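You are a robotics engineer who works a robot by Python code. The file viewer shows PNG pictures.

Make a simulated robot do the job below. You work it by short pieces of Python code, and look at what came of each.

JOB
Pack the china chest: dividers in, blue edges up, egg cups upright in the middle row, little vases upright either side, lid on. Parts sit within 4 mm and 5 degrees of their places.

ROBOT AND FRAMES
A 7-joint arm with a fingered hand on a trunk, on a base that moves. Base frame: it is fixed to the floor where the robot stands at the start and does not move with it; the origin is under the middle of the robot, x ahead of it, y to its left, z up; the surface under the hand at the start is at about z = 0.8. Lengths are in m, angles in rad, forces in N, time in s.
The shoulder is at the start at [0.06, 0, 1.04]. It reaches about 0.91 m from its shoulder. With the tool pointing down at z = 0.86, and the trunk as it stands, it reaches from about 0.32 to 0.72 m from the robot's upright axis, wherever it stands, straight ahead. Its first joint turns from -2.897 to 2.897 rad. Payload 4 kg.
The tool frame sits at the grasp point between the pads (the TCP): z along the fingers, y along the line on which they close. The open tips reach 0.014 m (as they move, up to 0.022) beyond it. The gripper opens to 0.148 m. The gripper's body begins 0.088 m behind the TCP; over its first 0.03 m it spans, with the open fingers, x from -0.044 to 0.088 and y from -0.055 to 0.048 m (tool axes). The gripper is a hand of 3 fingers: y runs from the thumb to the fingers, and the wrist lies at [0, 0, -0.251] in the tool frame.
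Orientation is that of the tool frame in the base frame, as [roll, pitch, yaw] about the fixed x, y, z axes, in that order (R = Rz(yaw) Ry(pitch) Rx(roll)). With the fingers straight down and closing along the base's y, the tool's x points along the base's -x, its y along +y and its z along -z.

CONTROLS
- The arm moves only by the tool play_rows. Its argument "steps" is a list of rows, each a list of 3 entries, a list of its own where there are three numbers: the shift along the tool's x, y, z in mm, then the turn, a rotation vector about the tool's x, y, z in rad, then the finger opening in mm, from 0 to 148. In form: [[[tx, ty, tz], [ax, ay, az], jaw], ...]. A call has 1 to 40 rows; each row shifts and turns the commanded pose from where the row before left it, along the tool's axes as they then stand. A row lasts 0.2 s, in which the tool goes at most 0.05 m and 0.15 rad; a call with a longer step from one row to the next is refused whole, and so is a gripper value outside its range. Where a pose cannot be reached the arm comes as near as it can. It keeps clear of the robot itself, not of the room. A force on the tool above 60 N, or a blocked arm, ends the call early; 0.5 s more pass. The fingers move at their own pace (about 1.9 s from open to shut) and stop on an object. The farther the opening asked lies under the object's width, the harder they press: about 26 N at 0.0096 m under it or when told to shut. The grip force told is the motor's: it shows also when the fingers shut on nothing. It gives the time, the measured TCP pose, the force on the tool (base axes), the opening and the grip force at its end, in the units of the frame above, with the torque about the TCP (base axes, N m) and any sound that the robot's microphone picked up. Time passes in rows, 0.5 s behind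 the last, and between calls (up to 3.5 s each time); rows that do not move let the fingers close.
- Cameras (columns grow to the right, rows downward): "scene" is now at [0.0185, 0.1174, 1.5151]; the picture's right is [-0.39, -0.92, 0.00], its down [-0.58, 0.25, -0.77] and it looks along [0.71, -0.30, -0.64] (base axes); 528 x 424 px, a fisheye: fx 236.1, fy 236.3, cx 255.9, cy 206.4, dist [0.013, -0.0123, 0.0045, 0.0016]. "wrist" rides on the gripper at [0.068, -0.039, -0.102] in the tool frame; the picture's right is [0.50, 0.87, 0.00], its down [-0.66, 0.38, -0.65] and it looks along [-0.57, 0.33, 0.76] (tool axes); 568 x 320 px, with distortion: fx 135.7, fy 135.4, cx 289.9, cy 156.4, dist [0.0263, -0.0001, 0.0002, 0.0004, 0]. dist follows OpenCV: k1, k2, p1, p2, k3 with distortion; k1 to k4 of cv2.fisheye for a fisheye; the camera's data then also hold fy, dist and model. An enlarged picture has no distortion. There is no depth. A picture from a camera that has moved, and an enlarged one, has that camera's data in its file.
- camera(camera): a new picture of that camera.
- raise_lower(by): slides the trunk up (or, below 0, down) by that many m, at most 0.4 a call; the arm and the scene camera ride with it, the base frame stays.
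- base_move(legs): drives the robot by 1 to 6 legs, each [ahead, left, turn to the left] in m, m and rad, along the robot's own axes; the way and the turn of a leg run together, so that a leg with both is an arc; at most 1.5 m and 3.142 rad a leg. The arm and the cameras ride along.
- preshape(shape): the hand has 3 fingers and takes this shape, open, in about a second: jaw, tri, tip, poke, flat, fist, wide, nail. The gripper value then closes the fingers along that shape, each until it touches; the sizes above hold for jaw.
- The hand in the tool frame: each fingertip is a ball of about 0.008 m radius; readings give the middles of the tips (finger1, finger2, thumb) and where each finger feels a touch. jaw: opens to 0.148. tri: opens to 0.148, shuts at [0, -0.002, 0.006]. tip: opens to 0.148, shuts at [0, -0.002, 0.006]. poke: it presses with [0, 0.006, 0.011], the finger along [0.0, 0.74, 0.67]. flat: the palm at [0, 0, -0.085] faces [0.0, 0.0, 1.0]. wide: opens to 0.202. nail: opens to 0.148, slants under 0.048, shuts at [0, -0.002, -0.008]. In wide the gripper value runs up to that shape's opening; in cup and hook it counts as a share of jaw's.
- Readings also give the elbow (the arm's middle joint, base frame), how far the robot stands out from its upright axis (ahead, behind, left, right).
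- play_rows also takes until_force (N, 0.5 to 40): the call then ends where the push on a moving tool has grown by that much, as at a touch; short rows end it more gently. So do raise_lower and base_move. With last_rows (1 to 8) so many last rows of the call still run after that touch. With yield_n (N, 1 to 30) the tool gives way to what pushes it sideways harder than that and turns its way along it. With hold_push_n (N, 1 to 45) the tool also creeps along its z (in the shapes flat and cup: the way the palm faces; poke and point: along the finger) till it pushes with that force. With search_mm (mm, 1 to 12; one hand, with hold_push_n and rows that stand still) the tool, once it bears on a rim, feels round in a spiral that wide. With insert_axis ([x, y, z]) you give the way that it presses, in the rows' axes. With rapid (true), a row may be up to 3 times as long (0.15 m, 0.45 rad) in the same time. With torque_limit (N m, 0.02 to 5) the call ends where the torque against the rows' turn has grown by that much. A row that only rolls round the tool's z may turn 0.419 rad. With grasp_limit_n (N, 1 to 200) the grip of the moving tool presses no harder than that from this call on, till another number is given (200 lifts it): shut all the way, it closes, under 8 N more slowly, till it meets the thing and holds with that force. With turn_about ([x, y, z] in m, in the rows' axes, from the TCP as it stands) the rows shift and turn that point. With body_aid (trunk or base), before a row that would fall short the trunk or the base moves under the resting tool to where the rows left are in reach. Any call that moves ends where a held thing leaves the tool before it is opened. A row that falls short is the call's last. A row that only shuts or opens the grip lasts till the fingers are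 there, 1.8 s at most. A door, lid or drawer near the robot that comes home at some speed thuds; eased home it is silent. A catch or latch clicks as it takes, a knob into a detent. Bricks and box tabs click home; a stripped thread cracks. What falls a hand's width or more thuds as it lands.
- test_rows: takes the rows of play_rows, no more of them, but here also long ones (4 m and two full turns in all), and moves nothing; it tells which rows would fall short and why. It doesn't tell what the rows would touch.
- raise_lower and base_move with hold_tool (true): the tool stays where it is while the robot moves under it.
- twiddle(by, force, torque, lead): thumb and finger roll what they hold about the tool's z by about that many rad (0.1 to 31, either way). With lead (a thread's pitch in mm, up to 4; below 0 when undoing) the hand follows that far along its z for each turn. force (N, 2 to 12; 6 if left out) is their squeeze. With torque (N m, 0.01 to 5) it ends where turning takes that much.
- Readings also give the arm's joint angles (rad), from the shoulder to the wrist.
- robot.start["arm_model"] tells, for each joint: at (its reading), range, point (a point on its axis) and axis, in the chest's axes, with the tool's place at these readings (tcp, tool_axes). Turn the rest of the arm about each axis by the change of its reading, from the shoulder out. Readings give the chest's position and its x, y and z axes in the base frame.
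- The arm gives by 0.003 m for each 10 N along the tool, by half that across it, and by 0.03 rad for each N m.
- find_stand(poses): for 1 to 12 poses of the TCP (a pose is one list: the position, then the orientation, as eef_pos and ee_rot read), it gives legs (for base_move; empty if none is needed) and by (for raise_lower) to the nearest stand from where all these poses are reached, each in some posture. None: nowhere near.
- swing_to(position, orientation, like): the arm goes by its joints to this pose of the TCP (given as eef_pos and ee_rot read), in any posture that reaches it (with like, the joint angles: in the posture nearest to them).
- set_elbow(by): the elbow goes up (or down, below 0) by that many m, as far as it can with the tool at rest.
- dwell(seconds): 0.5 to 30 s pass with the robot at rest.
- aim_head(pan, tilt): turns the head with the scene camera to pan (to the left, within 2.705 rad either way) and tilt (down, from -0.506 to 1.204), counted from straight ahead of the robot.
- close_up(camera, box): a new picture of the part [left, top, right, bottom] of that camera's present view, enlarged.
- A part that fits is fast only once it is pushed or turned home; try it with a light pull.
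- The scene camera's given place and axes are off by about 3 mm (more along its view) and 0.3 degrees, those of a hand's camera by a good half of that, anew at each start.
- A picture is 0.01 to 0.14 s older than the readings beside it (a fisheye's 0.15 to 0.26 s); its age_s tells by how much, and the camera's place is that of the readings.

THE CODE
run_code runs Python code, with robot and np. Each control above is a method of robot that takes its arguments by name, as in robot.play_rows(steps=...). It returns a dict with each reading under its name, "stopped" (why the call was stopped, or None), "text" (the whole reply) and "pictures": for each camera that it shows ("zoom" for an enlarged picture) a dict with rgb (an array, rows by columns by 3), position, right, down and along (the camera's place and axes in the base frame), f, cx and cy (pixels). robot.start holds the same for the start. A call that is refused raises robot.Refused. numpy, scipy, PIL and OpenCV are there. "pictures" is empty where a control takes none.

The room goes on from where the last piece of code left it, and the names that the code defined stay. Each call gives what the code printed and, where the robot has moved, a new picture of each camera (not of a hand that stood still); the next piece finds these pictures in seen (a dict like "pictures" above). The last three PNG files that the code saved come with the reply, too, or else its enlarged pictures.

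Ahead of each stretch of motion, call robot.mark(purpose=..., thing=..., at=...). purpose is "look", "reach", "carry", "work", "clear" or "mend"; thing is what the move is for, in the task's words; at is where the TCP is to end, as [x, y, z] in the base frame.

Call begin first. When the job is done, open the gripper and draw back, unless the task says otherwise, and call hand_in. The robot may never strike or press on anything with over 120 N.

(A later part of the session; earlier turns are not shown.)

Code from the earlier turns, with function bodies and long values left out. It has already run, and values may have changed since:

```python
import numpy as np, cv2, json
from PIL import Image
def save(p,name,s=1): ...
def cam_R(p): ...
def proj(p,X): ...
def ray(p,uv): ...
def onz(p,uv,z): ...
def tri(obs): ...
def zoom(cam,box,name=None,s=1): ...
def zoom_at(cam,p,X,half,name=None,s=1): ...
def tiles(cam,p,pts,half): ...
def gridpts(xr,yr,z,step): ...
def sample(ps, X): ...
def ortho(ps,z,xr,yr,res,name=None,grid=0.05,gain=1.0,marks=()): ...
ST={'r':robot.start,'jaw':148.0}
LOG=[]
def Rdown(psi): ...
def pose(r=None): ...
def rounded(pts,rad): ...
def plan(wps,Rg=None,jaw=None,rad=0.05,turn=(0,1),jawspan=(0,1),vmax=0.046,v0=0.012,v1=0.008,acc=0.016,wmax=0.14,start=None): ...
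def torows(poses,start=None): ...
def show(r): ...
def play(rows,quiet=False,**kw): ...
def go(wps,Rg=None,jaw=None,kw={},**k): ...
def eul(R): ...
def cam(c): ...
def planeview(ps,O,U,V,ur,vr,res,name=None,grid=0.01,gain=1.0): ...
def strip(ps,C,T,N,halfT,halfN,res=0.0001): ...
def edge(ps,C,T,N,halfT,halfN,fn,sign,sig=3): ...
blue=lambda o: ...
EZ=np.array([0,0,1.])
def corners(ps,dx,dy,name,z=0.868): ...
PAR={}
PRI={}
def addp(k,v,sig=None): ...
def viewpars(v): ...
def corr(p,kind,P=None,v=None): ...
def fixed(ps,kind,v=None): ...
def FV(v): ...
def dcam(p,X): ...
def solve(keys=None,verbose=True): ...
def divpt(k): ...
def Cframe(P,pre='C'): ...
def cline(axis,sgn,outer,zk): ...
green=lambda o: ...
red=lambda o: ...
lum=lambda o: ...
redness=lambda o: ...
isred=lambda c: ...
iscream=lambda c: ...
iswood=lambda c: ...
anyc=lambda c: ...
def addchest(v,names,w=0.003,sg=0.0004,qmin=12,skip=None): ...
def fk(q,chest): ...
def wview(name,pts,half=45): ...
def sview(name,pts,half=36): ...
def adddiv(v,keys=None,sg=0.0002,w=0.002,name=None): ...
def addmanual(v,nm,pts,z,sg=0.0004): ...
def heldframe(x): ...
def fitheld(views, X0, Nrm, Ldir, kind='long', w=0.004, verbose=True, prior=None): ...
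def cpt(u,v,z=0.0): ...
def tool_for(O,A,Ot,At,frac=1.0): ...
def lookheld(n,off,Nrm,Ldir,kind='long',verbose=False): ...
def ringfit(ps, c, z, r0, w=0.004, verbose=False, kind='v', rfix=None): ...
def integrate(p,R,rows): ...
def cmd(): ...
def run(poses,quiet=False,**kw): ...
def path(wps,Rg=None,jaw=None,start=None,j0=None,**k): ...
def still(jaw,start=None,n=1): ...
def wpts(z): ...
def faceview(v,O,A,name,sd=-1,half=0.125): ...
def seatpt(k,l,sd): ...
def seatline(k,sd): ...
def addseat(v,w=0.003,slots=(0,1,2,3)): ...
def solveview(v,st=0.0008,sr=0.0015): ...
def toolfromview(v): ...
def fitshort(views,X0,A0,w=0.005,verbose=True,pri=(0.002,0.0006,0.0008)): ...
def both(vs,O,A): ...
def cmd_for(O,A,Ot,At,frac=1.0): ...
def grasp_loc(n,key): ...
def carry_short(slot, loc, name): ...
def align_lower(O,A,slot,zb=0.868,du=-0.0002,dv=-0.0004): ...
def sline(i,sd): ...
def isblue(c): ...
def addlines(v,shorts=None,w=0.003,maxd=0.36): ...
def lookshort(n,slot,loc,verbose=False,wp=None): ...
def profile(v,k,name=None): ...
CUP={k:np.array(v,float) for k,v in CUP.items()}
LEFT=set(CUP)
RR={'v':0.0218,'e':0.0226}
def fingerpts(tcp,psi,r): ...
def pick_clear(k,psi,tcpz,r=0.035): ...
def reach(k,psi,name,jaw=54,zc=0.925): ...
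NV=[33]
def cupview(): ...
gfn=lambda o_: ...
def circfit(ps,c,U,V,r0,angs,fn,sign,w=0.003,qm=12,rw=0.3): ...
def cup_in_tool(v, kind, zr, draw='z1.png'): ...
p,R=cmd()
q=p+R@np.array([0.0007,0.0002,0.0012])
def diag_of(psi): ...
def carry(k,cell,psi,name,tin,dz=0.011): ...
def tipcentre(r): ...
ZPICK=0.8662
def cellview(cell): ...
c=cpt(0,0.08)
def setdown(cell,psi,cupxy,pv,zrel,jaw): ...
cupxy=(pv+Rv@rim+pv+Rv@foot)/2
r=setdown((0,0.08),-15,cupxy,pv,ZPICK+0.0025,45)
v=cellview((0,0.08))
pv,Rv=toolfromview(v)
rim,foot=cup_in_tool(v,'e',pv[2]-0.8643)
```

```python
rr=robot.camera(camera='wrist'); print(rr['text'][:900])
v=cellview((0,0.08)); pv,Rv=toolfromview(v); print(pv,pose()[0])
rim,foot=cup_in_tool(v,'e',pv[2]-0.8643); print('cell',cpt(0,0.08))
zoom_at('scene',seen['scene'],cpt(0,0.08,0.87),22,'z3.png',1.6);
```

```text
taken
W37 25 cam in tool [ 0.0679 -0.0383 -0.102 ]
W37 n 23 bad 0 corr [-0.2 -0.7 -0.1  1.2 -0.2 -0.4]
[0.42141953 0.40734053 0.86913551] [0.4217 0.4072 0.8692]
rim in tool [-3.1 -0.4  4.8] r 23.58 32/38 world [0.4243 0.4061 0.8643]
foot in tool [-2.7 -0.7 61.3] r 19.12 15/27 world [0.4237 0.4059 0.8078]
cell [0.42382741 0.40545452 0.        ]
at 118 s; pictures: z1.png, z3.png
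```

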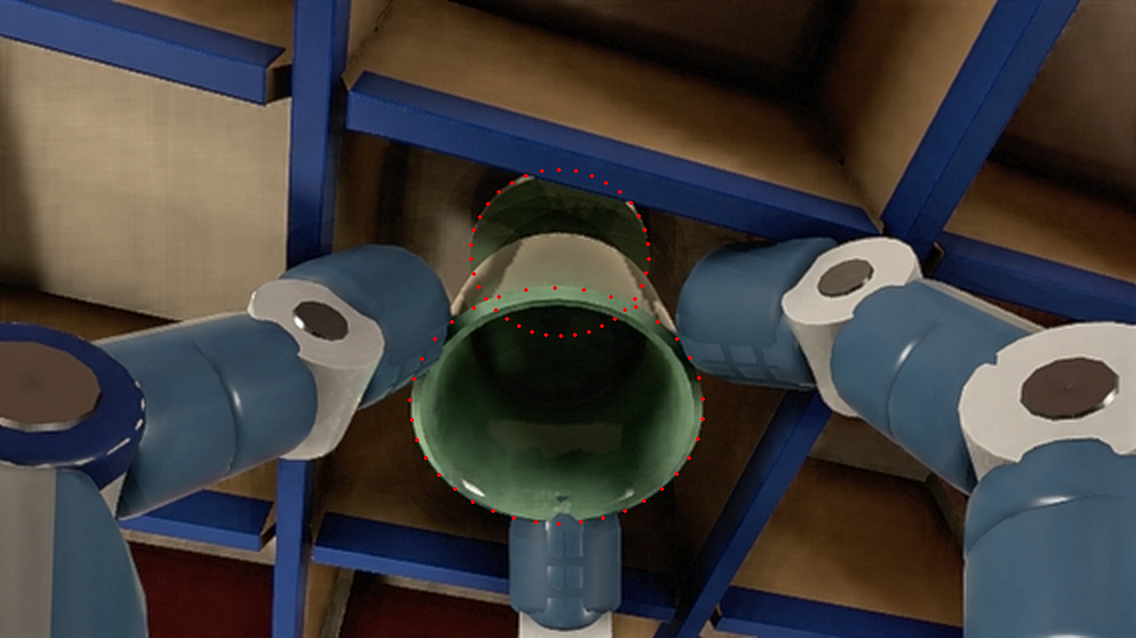

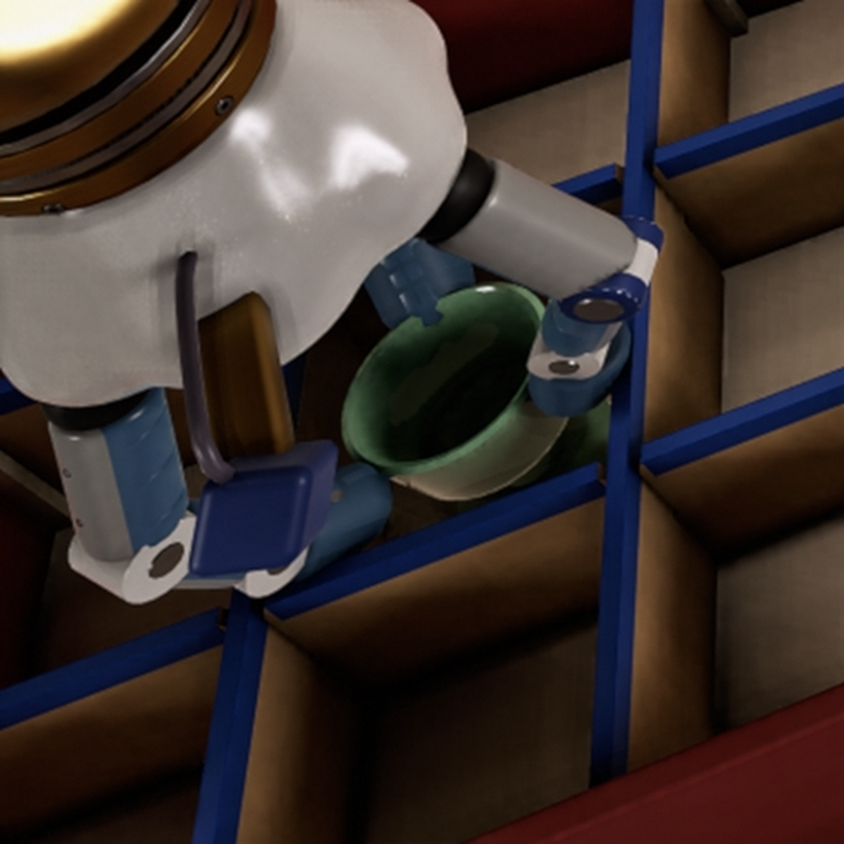

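```python
p,R=cmd(); q=p+[0,0,-0.001]
r=run([(q,R,45),(q,R,49),(q,R,49)])
print(r['fingertips'],tipcentre(r))
v=cellview((0,0.08)); pv,Rv=toolfromview(v); print(pv,pose()[0])
rim,foot=cup_in_tool(v,'e',pv[2]-0.8643); print('cell',cpt(0,0.08))
```

```text
t 119.0 pos [0.4217 0.4069 0.8687] psi -0.2586 zaxis [-2.e-04 -6.e-04 -1.e+00] F [-3.5, 0.3, 1.6] T [0.04, -0.1, 0.02] gap 0.0472 grip 0.1 stopped None
    mean force: [-2.91, -0.76, 1.4] | touch: [-, [-0.0363, 0.0203, 0.0026], -] | joints allow a turn about the tool's z of: [4.014, -3.142]
    err mm [-0.6 -1.2  1.3] [-0.6  0.2  1.4]
[[0.0246, 0.015, 0.0052], [-0.0253, 0.0142, 0.0029], [0.0001, -0.0303, 0.0053]] (array([-0.00010125, -0.00091588]), np.float64(0.029384808046634507))
W38 25 cam in tool [ 0.0669 -0.0378 -0.1008]
W38 n 21 bad 0 corr [ 0.  -0.8 -1.2  1.1 -0.9 -1.4]
[0.42170459 0.40740198 0.86815345] [0.4217 0.4069 0.8687]
rim in tool [-3.  -1.6  3.9] r 23.07 27/38 world [0.4242 0.4051 0.8643]
foot in tool [-5.3 -2.7 60.4] r 18.74 21/27 world [0.4261 0.4034 0.8078]
cell [0.42382741 0.40545452 0.        ]
at 119 s; pictures: scene, wrist, z1.png
```

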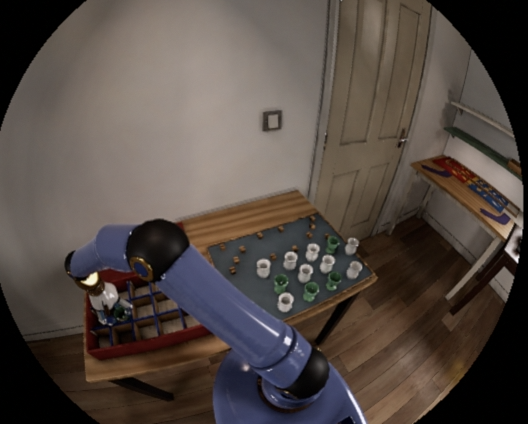

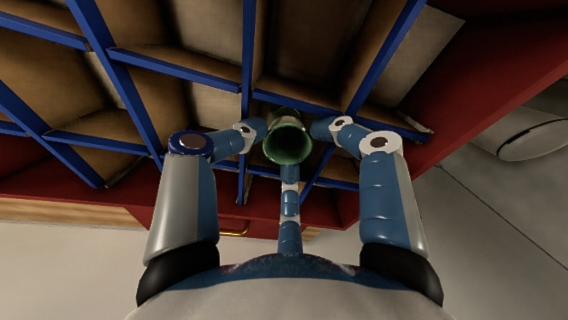

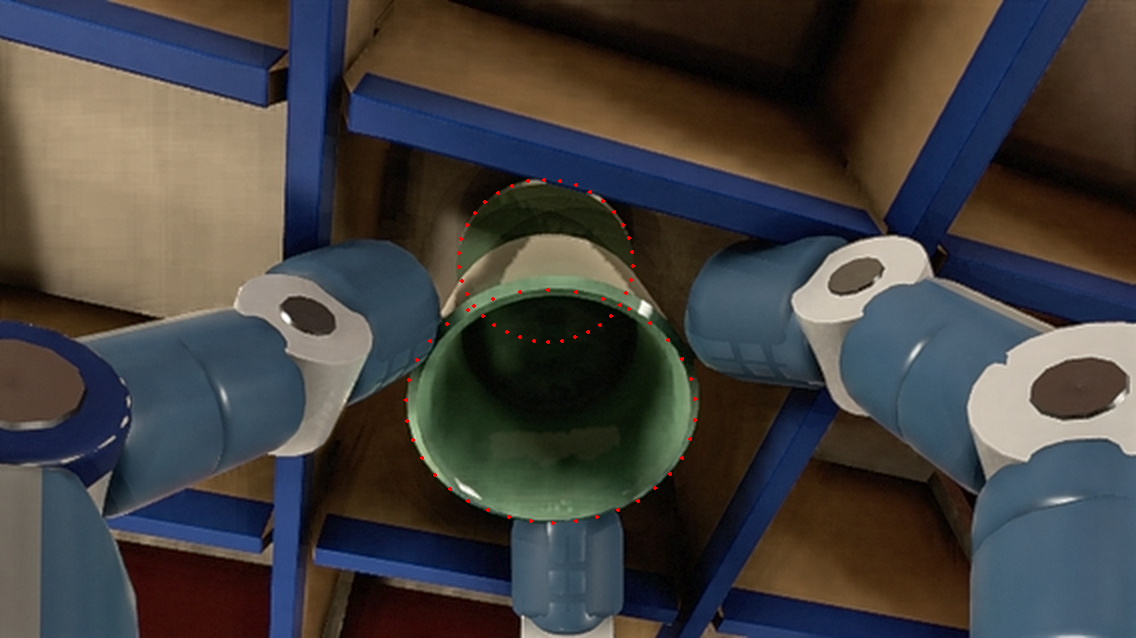

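```python
for rows,kw,r_ in LOG:
    if r_['gripper_force']<3 and rows[-1][2]>10: print(r_['time_s'],rows[-1][2],r_['finger_gap'],np.round(2*(np.linalg.norm(np.array(r_['fingertips'])[:,:2],axis=1)-0.008)*1000,1),np.array(r_['fingertips'])[:,2])
def stepjaw(ps,j0,j1,zmin):
    out=[]; on=False
    for p_,R_,j in ps:
        on=on or p_[2]>=zmin; out.append((p_,R_,j1 if on else j0))
    return out
def reach(k,psi,name,jaw=54,zc=0.925,zr=0.0045):
    g=np.r_[CUP[k][:2],CUP[k][2]+zr]
    robot.mark(purpose='reach',thing=name,at=g.tolist())
    p,R=cmd(); L=np.linalg.norm((g-p)[:2])+0.11
    ps=path([[p[0],p[1],zc],[g[0],g[1],zc],g],Rdown(np.radians(psi)),jaw,rad=[0.028,0.035],turn=(0.03/L,1-0.04/L),v0=0.008,v1=0.006,acc=0.016)
    ps=stepjaw(ps,ST['jaw'],jaw,0.905)
    tt=robot.test_rows(steps=torows(ps,cmd()))['text'].split('\n')[0]; assert tt.startswith('every'),tt
    return run(ps)
r=reach('e2',-30,'egg cup'); print(r['fingertips'])
v=cupview(); pv,Rv=toolfromview(v); print(pv,pose()[0])
rim,foot=cup_in_tool(v,'e',0.0045)
PLACED={'e1':(0,0.08)}
def checkcells(draw='z2.png'):
    n=NV[0]; NV[0]+=1; v='S%d'%n
    sview(v,[cpt(a,b,0.866) for a in (-0.08,0,0.08) for b in (-0.16,-0.08,0,0.08,0.16)],half=30)
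    addlines(v,w=0.002)
    for a in 'xyz': PRI[v+'_t'+a]=(0,0.0006); PRI[v+'_r'+a]=(0,0.0005)
    solveview(v); ps=FV(v); O,U,V=Cframe(PAR); mk=[]
    for k,cell in PLACED.items():
        z=0.8645 if k[0]=='e' else 0.868; c=cpt(*cell,z); d=c-ps[0]['position']; d[2]=0; d/=np.linalg.norm(d)
        f=circfit(ps,c,d,np.cross(EZ,d),0.0228 if k[0]=='e' else 0.022,np.radians(np.r_[-110:111:8]),gfn if k[0]=='e' else (lambda o_:o_[:,2]*0.5+o_[:,1]),-1,0.005,qm=8,rw=2)
        if f: print(k,cell,'off mm',np.round([(f[0]-c)@U*1000,(f[0]-c)@V*1000],1),'r',round(f[1]*1000,1),f'{f[2]}/{f[3]}')
        mk.append((c[0],c[1],RR[k[0]]))
    if draw: ortho(ps,0.866,(0.29,0.56),(0.11,0.54),0.00033,draw,0,1.4,marks=mk)
    return v
checkcells()
```

```text
3.3 32.0 0.0336 [31.7 32.4 31.6] [0.005  0.0057 0.006 ]
4.6 24.0 0.0226 [19.  16.9 20. ] [0.0056 0.005  0.0058]
19.4 26 0.0253 [26.  25.  26.8] [0.0061 0.0061 0.0057]
23.6 32.0 0.0324 [30.6 32.7 31.6] [0.0054 0.006  0.0065]
36.2 26.0 0.0265 [24.1 24.2 25.8] [0.006  0.0057 0.0062]
39.7 24.0 0.0238 [24.9 22.7 23.2] [0.0057 0.0054 0.0055]
55.6 14.0 0.0138 [ 4.   5.5 11.6] [0.0031 0.0054 0.0053]
60.6 26.0 0.0265 [25.3 24.1 26.2] [0.0063 0.0055 0.0058]
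74.2 17.0 0.0172 [15.7 15.1 17.2] [0.0062 0.0061 0.0058]
78.4 34.0 0.0344 [34.5 33.1 33.4] [0.006  0.0064 0.0061]
90.7 17.0 0.0177 [15.1 14.2 19. ] [0.0054 0.0064 0.0064]
95.3 36.0 0.0367 [36.1 36.7 36. ] [0.0057 0.0058 0.0062]
108.6 14.0 0.0135 [5.2 6.1 7.4] [0.0043 0.0041 0.0059]
111.2 54.0 0.0553 [53.7 54.1 53.8] [0.006  0.0059 0.0061]
117.7 45.0 0.0444 [38.6 42.8 41.6] [0.0051 0.0046 0.005 ]
119.0 49.0 0.0472 [41.6 42.  44.6] [0.0052 0.0029 0.0053]
t 123.0 pos [ 0.3635 -0.129   0.8705] psi -0.5226 zaxis [ 0.0032 -0.0025 -1.    ] F [0.4, 1.0, 0.2] T [0.02, 0.0, 0.0] gap 0.0554 grip 0.1 stopped None
    joints allow a turn about the tool's z of: [5.585, -2.618]
    err mm [-0.8  0.7  1.5] [-2.5 -3.2  1. ]
[[0.0297, 0.0173, 0.0062], [-0.0299, 0.0186, 0.0052], [0.0004, -0.0353, 0.0052]]
W39 7 cam in tool [ 0.0677 -0.0389 -0.1004]
[ 0.36387995 -0.12885058  0.86934026] [ 0.3635 -0.129   0.8705]
rim in tool [-0.3 -0.5  4.5] r 22.69 25/38 world [ 0.3639 -0.1294  0.8648]
foot in tool [-1.2  0.1 61. ] r 19.08 27/27 world [ 0.3652 -0.1294  0.8083]
S40 n 44 bad 0 corr [ 0.4 -0.2 -0.4 -0.  -0.1 -0.2]
e1 (0, 0.08) off mm [ 2.6 -3. ] r 23.4 27/28
at 123 s; pictures: scene, wrist, z1.png, z2.png
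```

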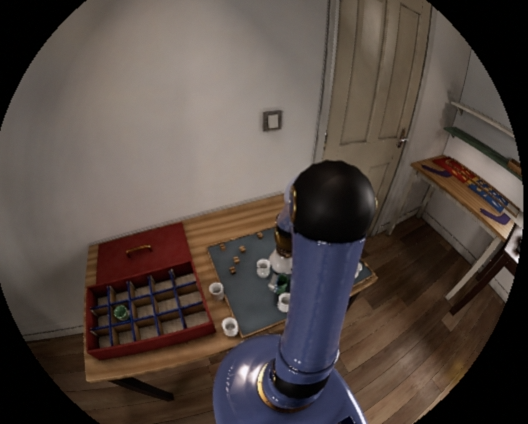

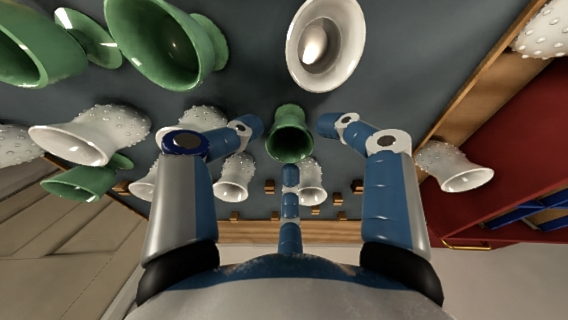

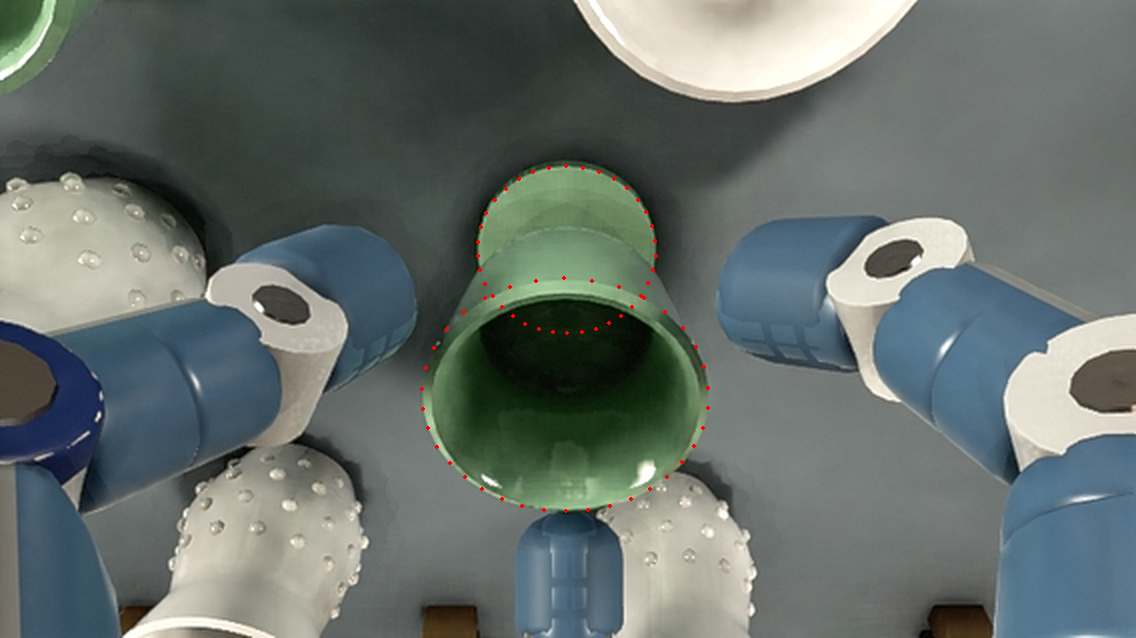

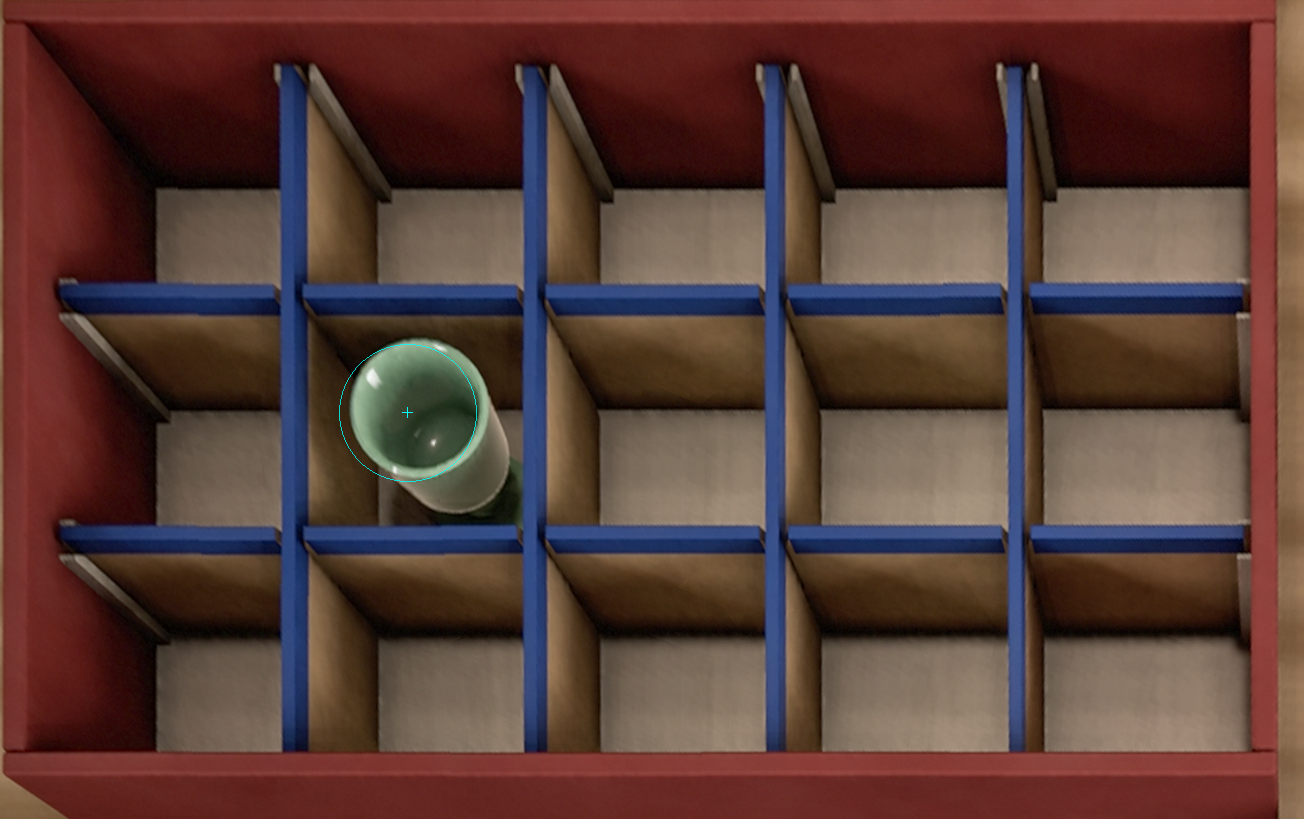

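```python
RFIT={'e':0.02275,'v':0.0219}
def rim_tool(v,kind,zr,draw='z1.png'):
    # rim centre in the tool frame, depth from the rim's known radius
    ps=FV(v); p,R=toolfromview(v); Fw=R@np.array([-0.866,0.5,0]); Sd=R@np.array([0.5,0.866,0]); o=ps[0]['position']
    fn=gfn if kind=='e' else (lambda o_:o_[:,0]+0.3*o_[:,2])
    angs=np.radians([a for a in range(-112,113,4) if abs(a)>=26 and abs(a)<=100])
    f=circfit(ps,p+R@np.array([0,0,zr]),Fw,Sd,RFIT[kind],angs,fn,-1,0.004,rw=0.1)
    X=o+(f[0]-o)*RFIT[kind]/f[1]; t=R.T@(X-p)
    print('rim (by radius) in tool',np.round(t*1000,1),'r',round(f[1]*1000,2),f'{f[2]}/{f[3]}','world',np.round(X,4)); return t
for vv,zz in (('W33',0.004),('W34',0.002),('W35',0.002),('W36',0.002),('W38',0.004),('W39',0.0045)): rim_tool(vv,'e',zz)
```

```text
rim (by radius) in tool [ 1.8 -0.3  4.2] r 22.7 22/38 world [ 0.3779 -0.019   0.8642]
rim (by radius) in tool [-0.2 -1.4  1.7] r 22.83 25/38 world [ 0.3781 -0.0208  0.8667]
rim (by radius) in tool [-1.2 -1.2  0.8] r 23.02 33/38 world [0.4231 0.404  0.8767]
rim (by radius) in tool [-1.  -1.6  1.3] r 22.9 38/38 world [0.422  0.4055 0.8678]
rim (by radius) in tool [-2.8 -1.8  3. ] r 22.97 29/38 world [0.424  0.405  0.8651]
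rim (by radius) in tool [-0.1 -0.7  4.7] r 22.72 25/38 world [ 0.3636 -0.1295  0.8647]
at 123 s; pictures: none, as the robot has not moved
```

```python
p,R=cmd(); q=p+R@np.array([-0.0002,-0.0002,-0.0006])
r=run([(q,R,50),(q,R,30),(q,R,30)],grasp_limit_n=10)
print(r['fingertips'],tipcentre(r))
v=cupview(); pv,Rv=toolfromview(v); print(pv,pose()[0])
rim=rim_tool(v,'e',0.0045); cup_in_tool(v,'e',rim[2]);
```

```text
t 124.4 pos [ 0.3638 -0.13    0.87  ] psi -0.5226 zaxis [ 0.0032 -0.0025 -1.    ] F [0.3, 0.2, 0.8] T [-0.01, 0.02, 0.0] gap 0.0445 grip 9.5 stopped None
    mean force: [-0.07, 0.29, 0.87] | touch: [[0.0185, 0.0101, 0.0056], [-0.0185, 0.0097, 0.0051], [0.0011, -0.023, 0.0056]] | joints allow a turn about the tool's z of: [5.585, -2.618]
    err mm [-0.5 -0.1  0.2] [-2.1 -2.7  0.9]
[[0.0225, 0.0128, 0.0049], [-0.0231, 0.0129, 0.0039], [-0.0004, -0.0282, 0.0046]] (array([-0.00033113, -0.00134323]), np.float64(0.026856863285336045))
W41 7 cam in tool [ 0.0672 -0.0386 -0.1026]
[ 0.36468594 -0.13020622  0.87096841] [ 0.3638 -0.13    0.87  ]
rim (by radius) in tool [-0.7 -1.6  7.8] r 22.03 24/38 world [ 0.3645 -0.1319  0.8632]
rim in tool [-0.8 -1.5  7.8] r 22.69 21/38 world [ 0.3646 -0.132   0.8632]
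foot in tool [-0.8 -0.2 64.3] r 19.32 27/27 world [ 0.3655 -0.131   0.8067]
at 124 s; pictures: scene, wrist, z1.png
```

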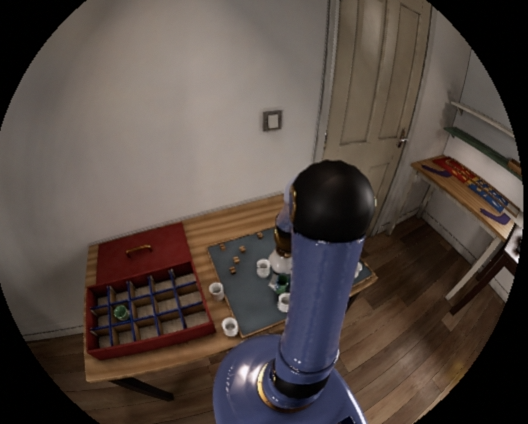

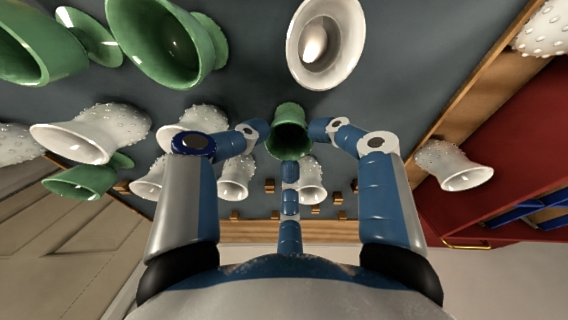

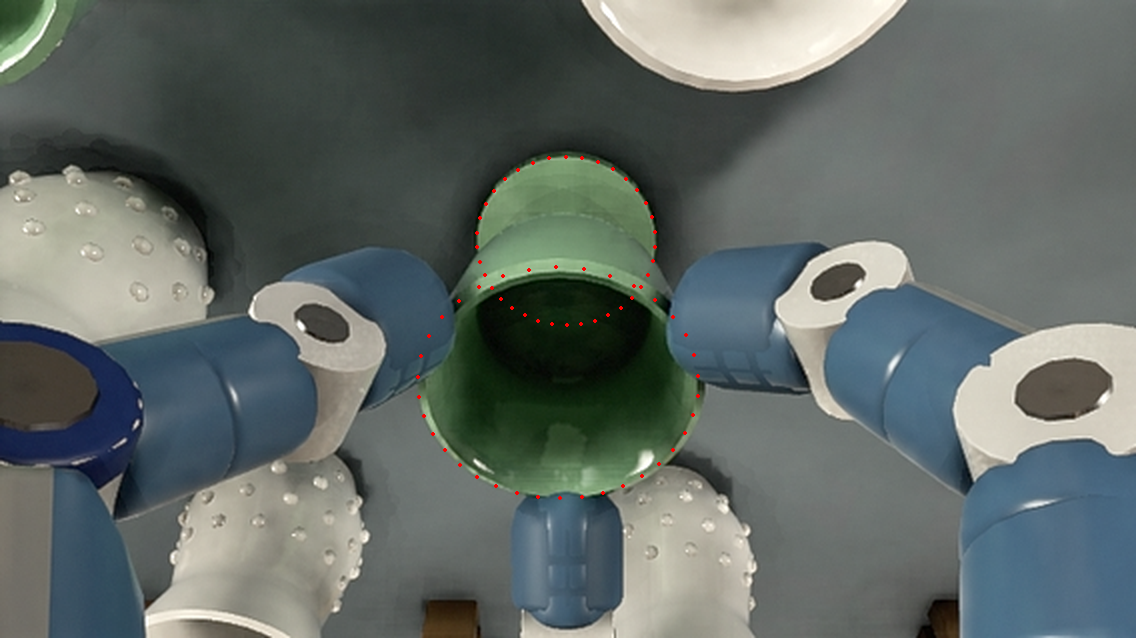

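```python
robot.mark(purpose='carry',thing='egg cup',at=[0.424,0.4855,0.87])
p,R=cmd()
r=run(path([p+[0,0,0.014]],R,30,v0=0.004,v1=0.006,acc=0.004))
print(r['fingertips'],tipcentre(r))
v=cupview(); pv,Rv=toolfromview(v); print(pv,pose()[0])
rim=rim_tool(v,'e',0.006); cup_in_tool(v,'e',0.006);
```

```text
t 125.4 pos [ 0.3644 -0.1287  0.8839] psi -0.5226 zaxis [ 0.0032 -0.0025 -1.    ] F [1.0, 0.6, -0.9] T [-0.01, 0.01, -0.03] gap 0.0445 grip 10.0 stopped None
    touch: [[0.0199, 0.0104, 0.0062], [-0.019, 0.0102, 0.0057], [0.0012, -0.0234, 0.0061]] | joints allow a turn about the tool's z of: [5.585, -1.571]
    err mm [0.2 1.2 0. ] [-1.8 -2.3  0.7]
[[0.0225, 0.0128, 0.0049], [-0.023, 0.0134, 0.0048], [-0.0004, -0.0282, 0.0046]] (array([-0.00043966, -0.0012826 ]), np.float64(0.026917425080647976))
W42 7 cam in tool [ 0.0672 -0.0395 -0.1023]
[ 0.36474348 -0.12935065  0.88453453] [ 0.3644 -0.1287  0.8839]
rim (by radius) in tool [ 2.2 -2.7  5.7] r 22.82 19/38 world [ 0.3615 -0.1306  0.8788]
rim in tool [ 0.5 -2.4  6. ] r 22.18 20/38 world [ 0.3631 -0.1312  0.8785]
foot in tool [ 1.2 -1.7 62.5] r 18.5 27/27 world [ 0.3631 -0.1304  0.822 ]
at 125 s; pictures: scene, wrist, z1.png
```

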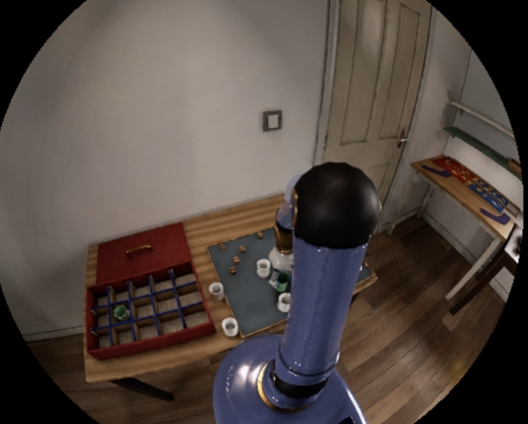

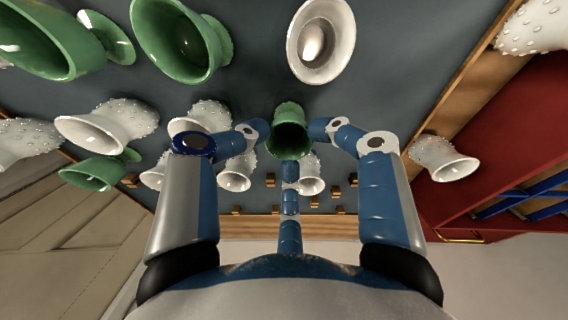

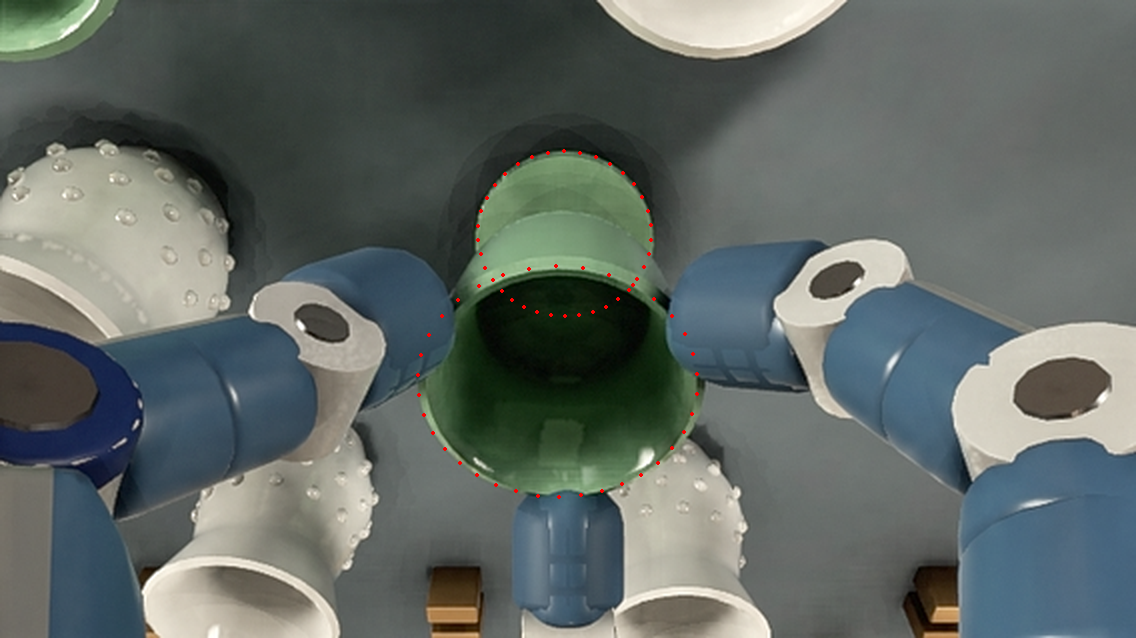

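```python
za=zoom('wrist',[250,90,330,170])
r=robot.dwell(seconds=1.5); ST['r']=r; print(r['contact_force'],r.get('touch'),r['fingertips'])
zb=zoom('wrist',[250,90,330,170])
ga=cv2.cvtColor(za['rgb'].astype(np.uint8),cv2.COLOR_RGB2GRAY).astype(np.float32); gb=cv2.cvtColor(zb['rgb'].astype(np.uint8),cv2.COLOR_RGB2GRAY).astype(np.float32)
print(za['f'],ga.shape)
print(cv2.phaseCorrelate(ga[40:240,225:345].copy(),gb[40:240,225:345].copy(),cv2.createHanningWindow((120,200),cv2.CV_32F)))
Image.fromarray(np.vstack([za['rgb'],zb['rgb'],np.clip(128+4*(zb['rgb'].astype(int)-za['rgb']),0,255)]).astype(np.uint8)).save('z1.png')
```

```text
[0.1, -0.6, -0.5] [[0.0175, 0.0102, 0.0057], [-0.0198, 0.0097, 0.0056], [0.0014, -0.023, 0.0073]] [[0.0225, 0.0128, 0.0049], [-0.0241, 0.0123, 0.0058], [-0.0004, -0.0282, 0.0046]]
542.8 (319, 568)
((-0.9953217507234697, 1.6760436347627916), 0.5646012059052785)
at 127 s; pictures: scene, wrist, z1.png
```

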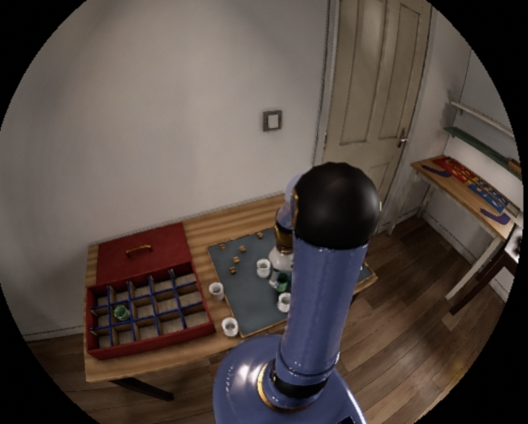

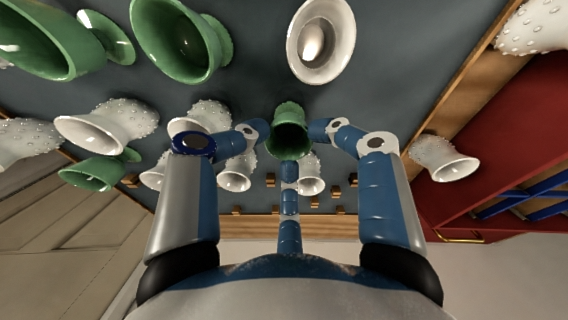

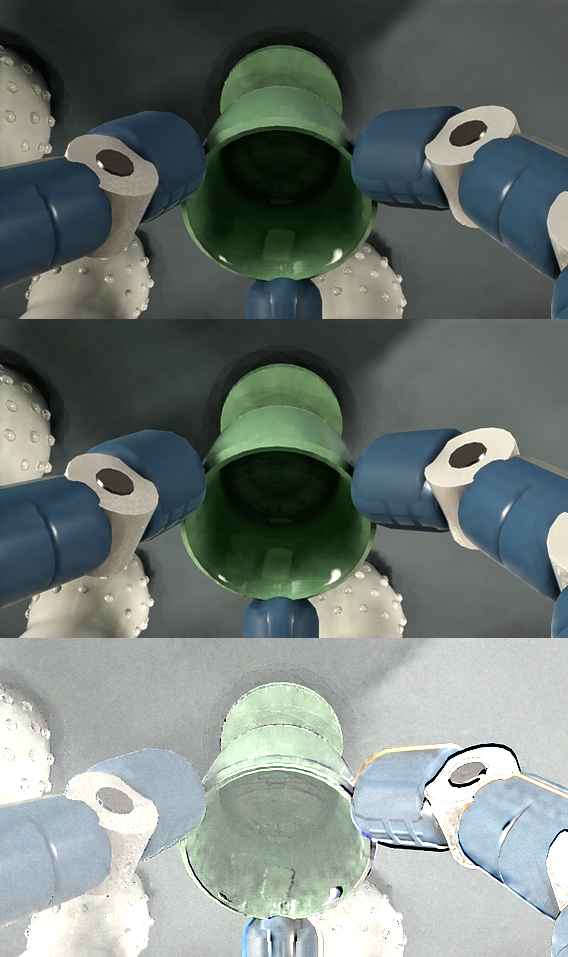

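```python
def cell_offset(psi):
    # away from the thumb's divider, or toward the corner that a finger points at
    th=np.radians(psi-90)
    if abs(psi%90)<1e-6: return -np.array([np.cos(th),np.sin(th),0])*0.0007
    return diag_of(psi)*0.0012
def carry(cell,psi,name,tin,zh,first=True):
    Rg=Rdown(np.radians(psi)+PAR['Cyaw']); c=cpt(*cell)+cell_offset(psi)
    t=c-Rg@np.r_[tin[:2],0]; t[2]=zh
    robot.mark(purpose='carry',thing=name,at=[t[0],t[1],zh-0.008])
    p,R=cmd(); L=np.linalg.norm((t-p)[:2])+(0.965-p[2])+0.08
    ps=path([[p[0],p[1],0.965],[t[0],t[1],0.965],t],Rg,30,rad=[0.028,0.022],turn=((0.945-p[2])/L,1-0.07/L),v0=0.008,v1=0.005,acc=0.012)
    tt=robot.test_rows(steps=torows(ps,cmd()))['text'].split('\n')[0]; assert tt.startswith('every'),tt
    return run(ps)
LEFT.discard('e2')
r=carry((0,0.16),0,'egg cup',np.array([-0.0005,-0.0012]),0.879)
print(r['fingertips'],tipcentre(r))
v=cellview((0,0.16)); pv,Rv=toolfromview(v); print(pv,pose()[0])
rim=rim_tool(v,'e',0.006); rim2,foot=cup_in_tool(v,'e',0.0062); print('cell',cpt(0,0.16))
```

```text
t 130.0 pos [0.4032 0.2442 0.9623] psi -0.1936 zaxis [-0.0044 -0.0069 -1.    ] F [-1.1, 0.4, -1.4] T [-0.05, 0.03, -0.04] gap 0.0306 grip 10.0 stopped stopped in row 14: the held thing left the tool; the commanded pose is now the measured one
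    joints allow a turn about the tool's z of: [3.84, -3.142] | stopped in row 14: the held thing left the tool; the commanded pose is now the measured one
[[0.0153, 0.0086, 0.0038], [-0.0149, 0.0097, 0.0043], [0.0008, -0.022, 0.005]] (array([-0.00023433, -0.00277442]), np.float64(0.01925338603728309))
W43 22 cam in tool [ 0.0684 -0.0383 -0.1028]
W43 n 25 bad 0 corr [-1.1 -0.6 -0.5  0.2 -0.3  0. ]
[0.40255843 0.24344693 0.96328781] [0.4032 0.2442 0.9623]
rim (by radius) in tool [-11.3   6.1  18.7] r 20.27 6/38 world [0.4147 0.2471 0.9445]
rim None
foot in tool [-4.1  6.  62.7] r 17.96 9/27 world [0.4074 0.248  0.9005]
cell [0.42367987 0.48545439 0.        ]
at 130 s; pictures: scene, wrist, z1.png
```

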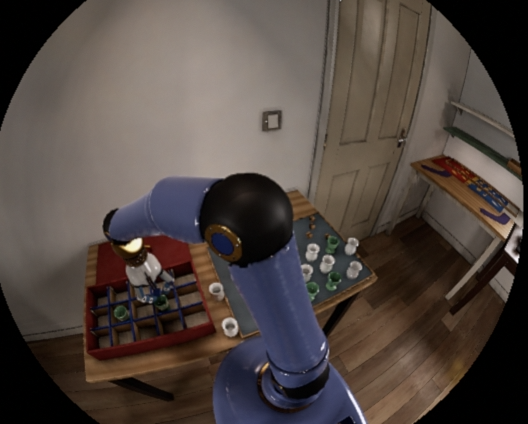

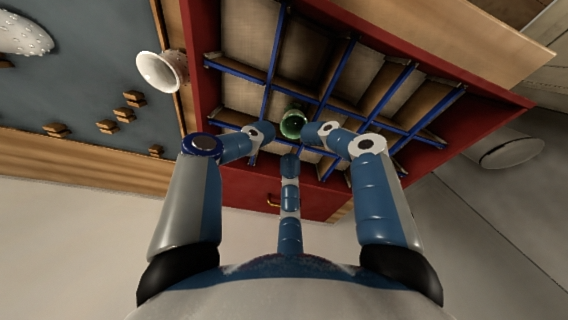

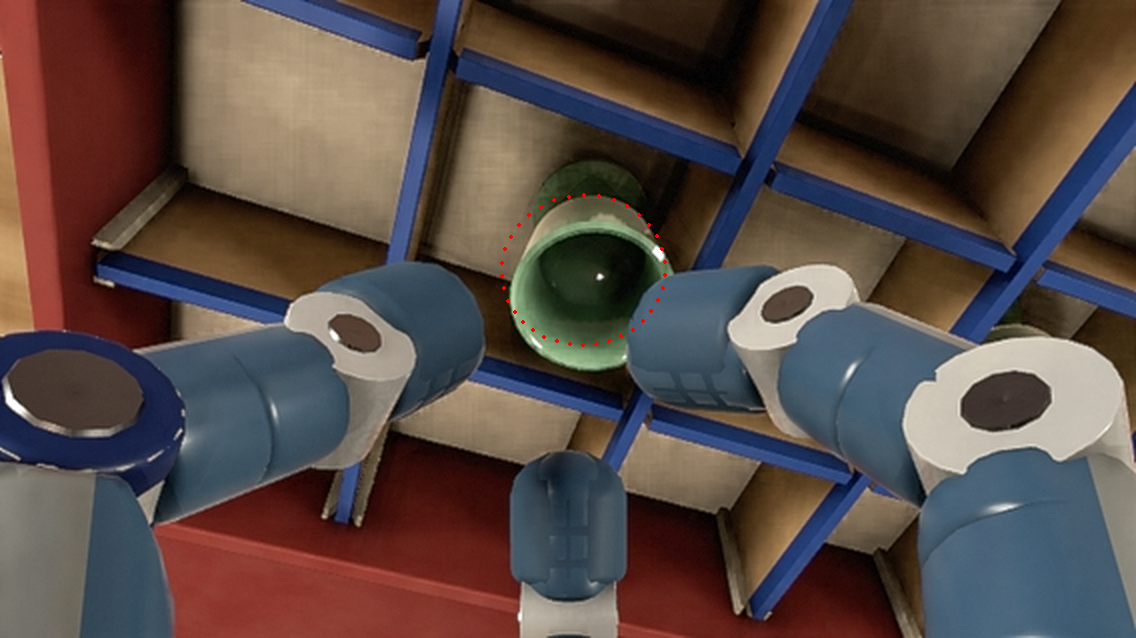

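```python
print(LOG[-1][2]['text'])
PLACED['e2']=(0,-0.08)
Wn=cam('wrist')
zoom_at('wrist',Wn,cpt(0.005,-0.07,0.85),40,'z1.png',2)
zoom_at('scene',seen['scene'],cpt(0,-0.08,0.86),20,'z3.png',1.6)
c=cpt(0,-0.08)
v=cellview((0,-0.08))
ortho(FV(v),0.8645,(c[0]-0.06,c[0]+0.06),(c[1]-0.06,c[1]+0.06),0.00015,'z2.png',0.01,1.3,marks=[(c[0],c[1],0.0226)]+[cpt(a,-0.08+b)[:2] for a in(-0.04,0.04) for b in (-0.04,0.04)]);
```

```text
time_s: 130.0
eef_pos: [0.4032, 0.2442, 0.9623]
ee_rot: [-3.134, -0.003, 2.948]
contact_force: [-1.1, 0.4, -1.4]
wrist_torque: [-0.05, 0.03, -0.04]
finger_gap: 0.0306
gripper_force: 10.0
shape: jaw
fingertips: [[0.0153, 0.0086, 0.0038], [-0.0149, 0.0097, 0.0043], [0.0008, -0.022, 0.005]]
joint angles: [-0.257, 0.304, 0.431, 1.848, -0.15, 1.028, -0.627]
elbow: [0.1815, 0.047, 1.3542]
joints allow a turn about the tool's z of: [3.84, -3.142]
trunk travel left (down, up): [-0.475, 0.115]
robot x, y, heading: [0.0028, -0.0041, 0.003]
stands out: [0.465, 0.285, 0.311, 0.261]
chest position: [0.0007, 0.0017, 1.0403]
chest axes: [[1.0, 0.0001, -0.0005], [-0.0001, 1.0, -0.0012], [0.0005, 0.0012, 1.0]]
head pan, tilt: [-0.405, 0.688]
stopped in row 14: the held thing left the tool; the commanded pose is now the measured one
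W44 28 cam in tool [ 0.0684 -0.0383 -0.1028]
W44 n 25 bad 0 corr [-1.2 -0.7 -0.6  0.1  0.1 -0.3]
at 130 s; pictures: z1.png, z3.png, z2.png
```

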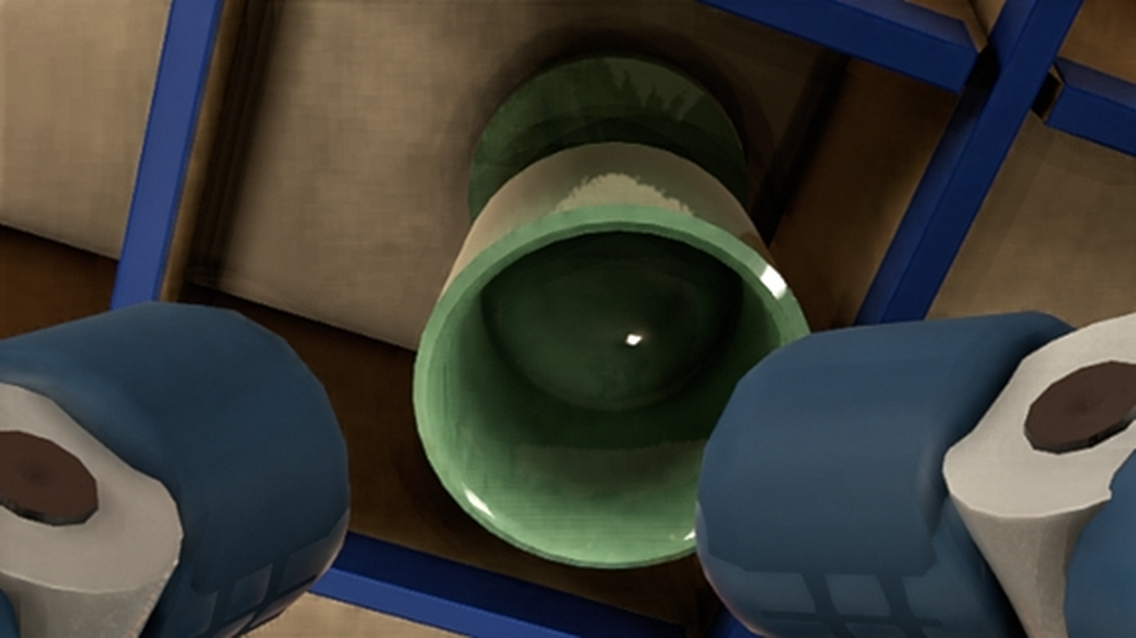

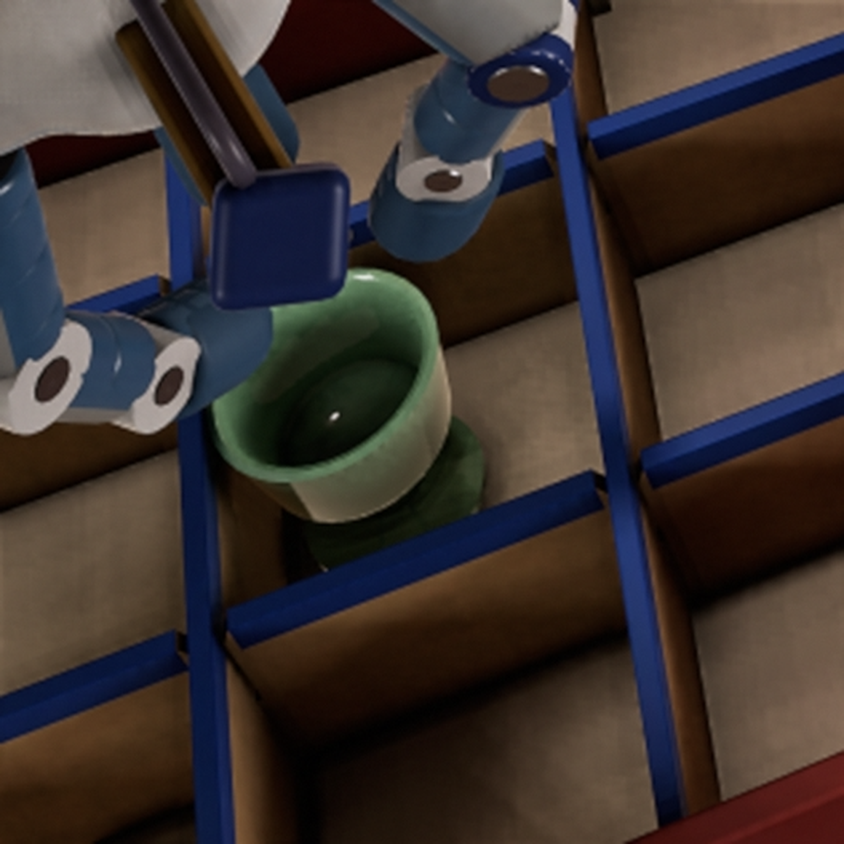

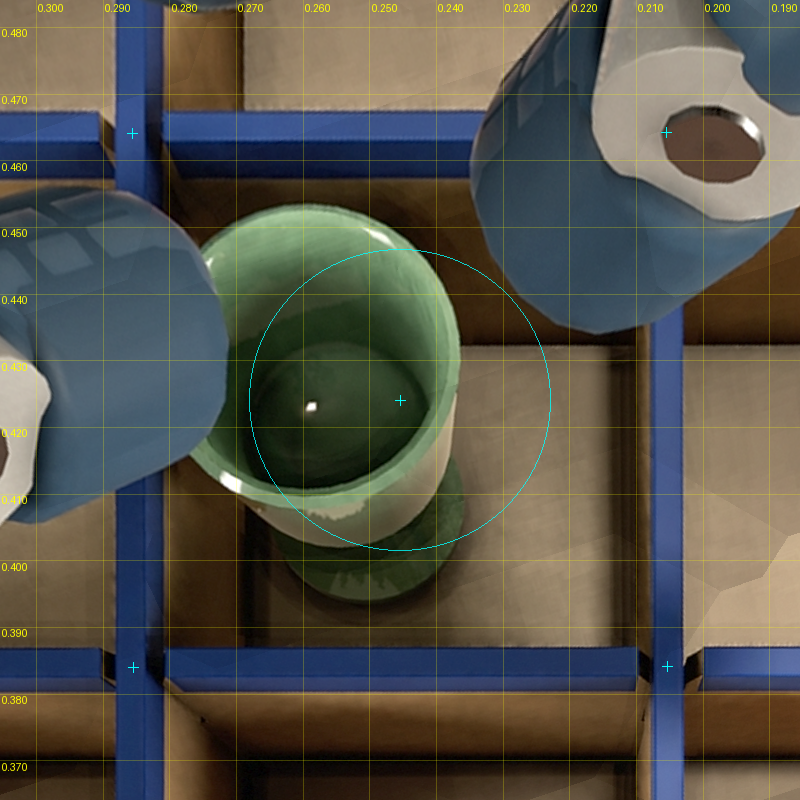

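```python
def cup_world(v,kind,c0,z=None,w=0.005,verbose=True,angs=None):
    ps=FV(v); z=z or (0.8645 if kind=='e' else 0.868); c=np.r_[c0[:2],z]; d=c-ps[0]['position']; d[2]=0; d/=np.linalg.norm(d)
    f=circfit(ps,c,d,np.cross(EZ,d),RFIT[kind],np.radians(np.r_[-110:111:5]) if angs is None else angs,gfn if kind=='e' else (lambda o_:o_[:,2]*0.5+o_[:,1]),-1,w,qm=8,rw=2)
    if verbose and f: print(v,'rim',np.round(f[0],4),'r',round(f[1]*1000,1),f'{f[2]}/{f[3]}')
    return None if f is None else f[0]
c2=cup_world(v,'e',np.array([0.4305,0.2593]))
Rg=Rdown(np.radians(35)); t=c2-Rg[:,1]*0.002; t[2]=0.882
robot.mark(purpose='mend',thing='egg cup',at=[t[0],t[1],0.868])
p,R=cmd(); ST['jaw']=0
ps=path([[t[0],t[1],0.91],t],Rg,0,rad=0.02,turn=(0,0.8),v1=0.006)
r=run(ps)
p,R=cmd()
r=run(path([[p[0],p[1],0.862]],R,0,vmax=0.003,v0=0.003,v1=0.003),until_force=2.5)
print(r['fingertips'])
v=cellview((0,-0.08)); pv,Rv=toolfromview(v); print(pv,pose()[0])
zoom('wrist',[225,75,355,185],'z1.png',2)
zoom_at('scene',seen['scene'],cpt(0,-0.08,0.86),20,'z3.png',1.6);
```

```text
W44 rim [0.4308 0.2593 0.8645] r 23.1 28/45
t 132.1 pos [0.4356 0.2549 0.8786] psi 0.5936 zaxis [-0.0057 -0.0094 -0.9999] F [-0.3, 1.1, -0.6] T [0.0, -0.02, -0.01] gap 0.0 grip 9.6 stopped None
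    joints allow a turn about the tool's z of: [5.411, -2.269]
    err mm [ 3.7 -2.7 -3.4] [ -9.4   5.6 -17.2]
t 133.8 pos [0.4345 0.2552 0.8707] psi 0.5927 zaxis [-0.0065 -0.0136 -0.9999] F [-0.8, 0.0, 1.6] T [-0.02, 0.0, 0.01] gap 0.0 grip 10.4 stopped stopped in row 6: the force on the tool changed by as much as was asked; the commanded pose now lies on the row's line, as far along as the tool got
    joints allow a turn about the tool's z of: [5.411, -2.269] | stopped in row 6: the force on the tool changed by as much as was asked; the commanded pose now lies on the row's line, as far along as the tool got
[[0.0061, 0.0032, 0.0067], [-0.0052, 0.0034, 0.0065], [0.0003, -0.007, 0.006]]
W45 25 cam in tool [ 0.0676 -0.0396 -0.1   ]
W45 n 16 bad 0 corr [ 0.5 -0.2 -1.7 -0.6  0.7 -0.8]
[0.43408313 0.25455252 0.87060419] [0.4345 0.2552 0.8707]
at 134 s; pictures: scene, wrist, z1.png, z3.png
```

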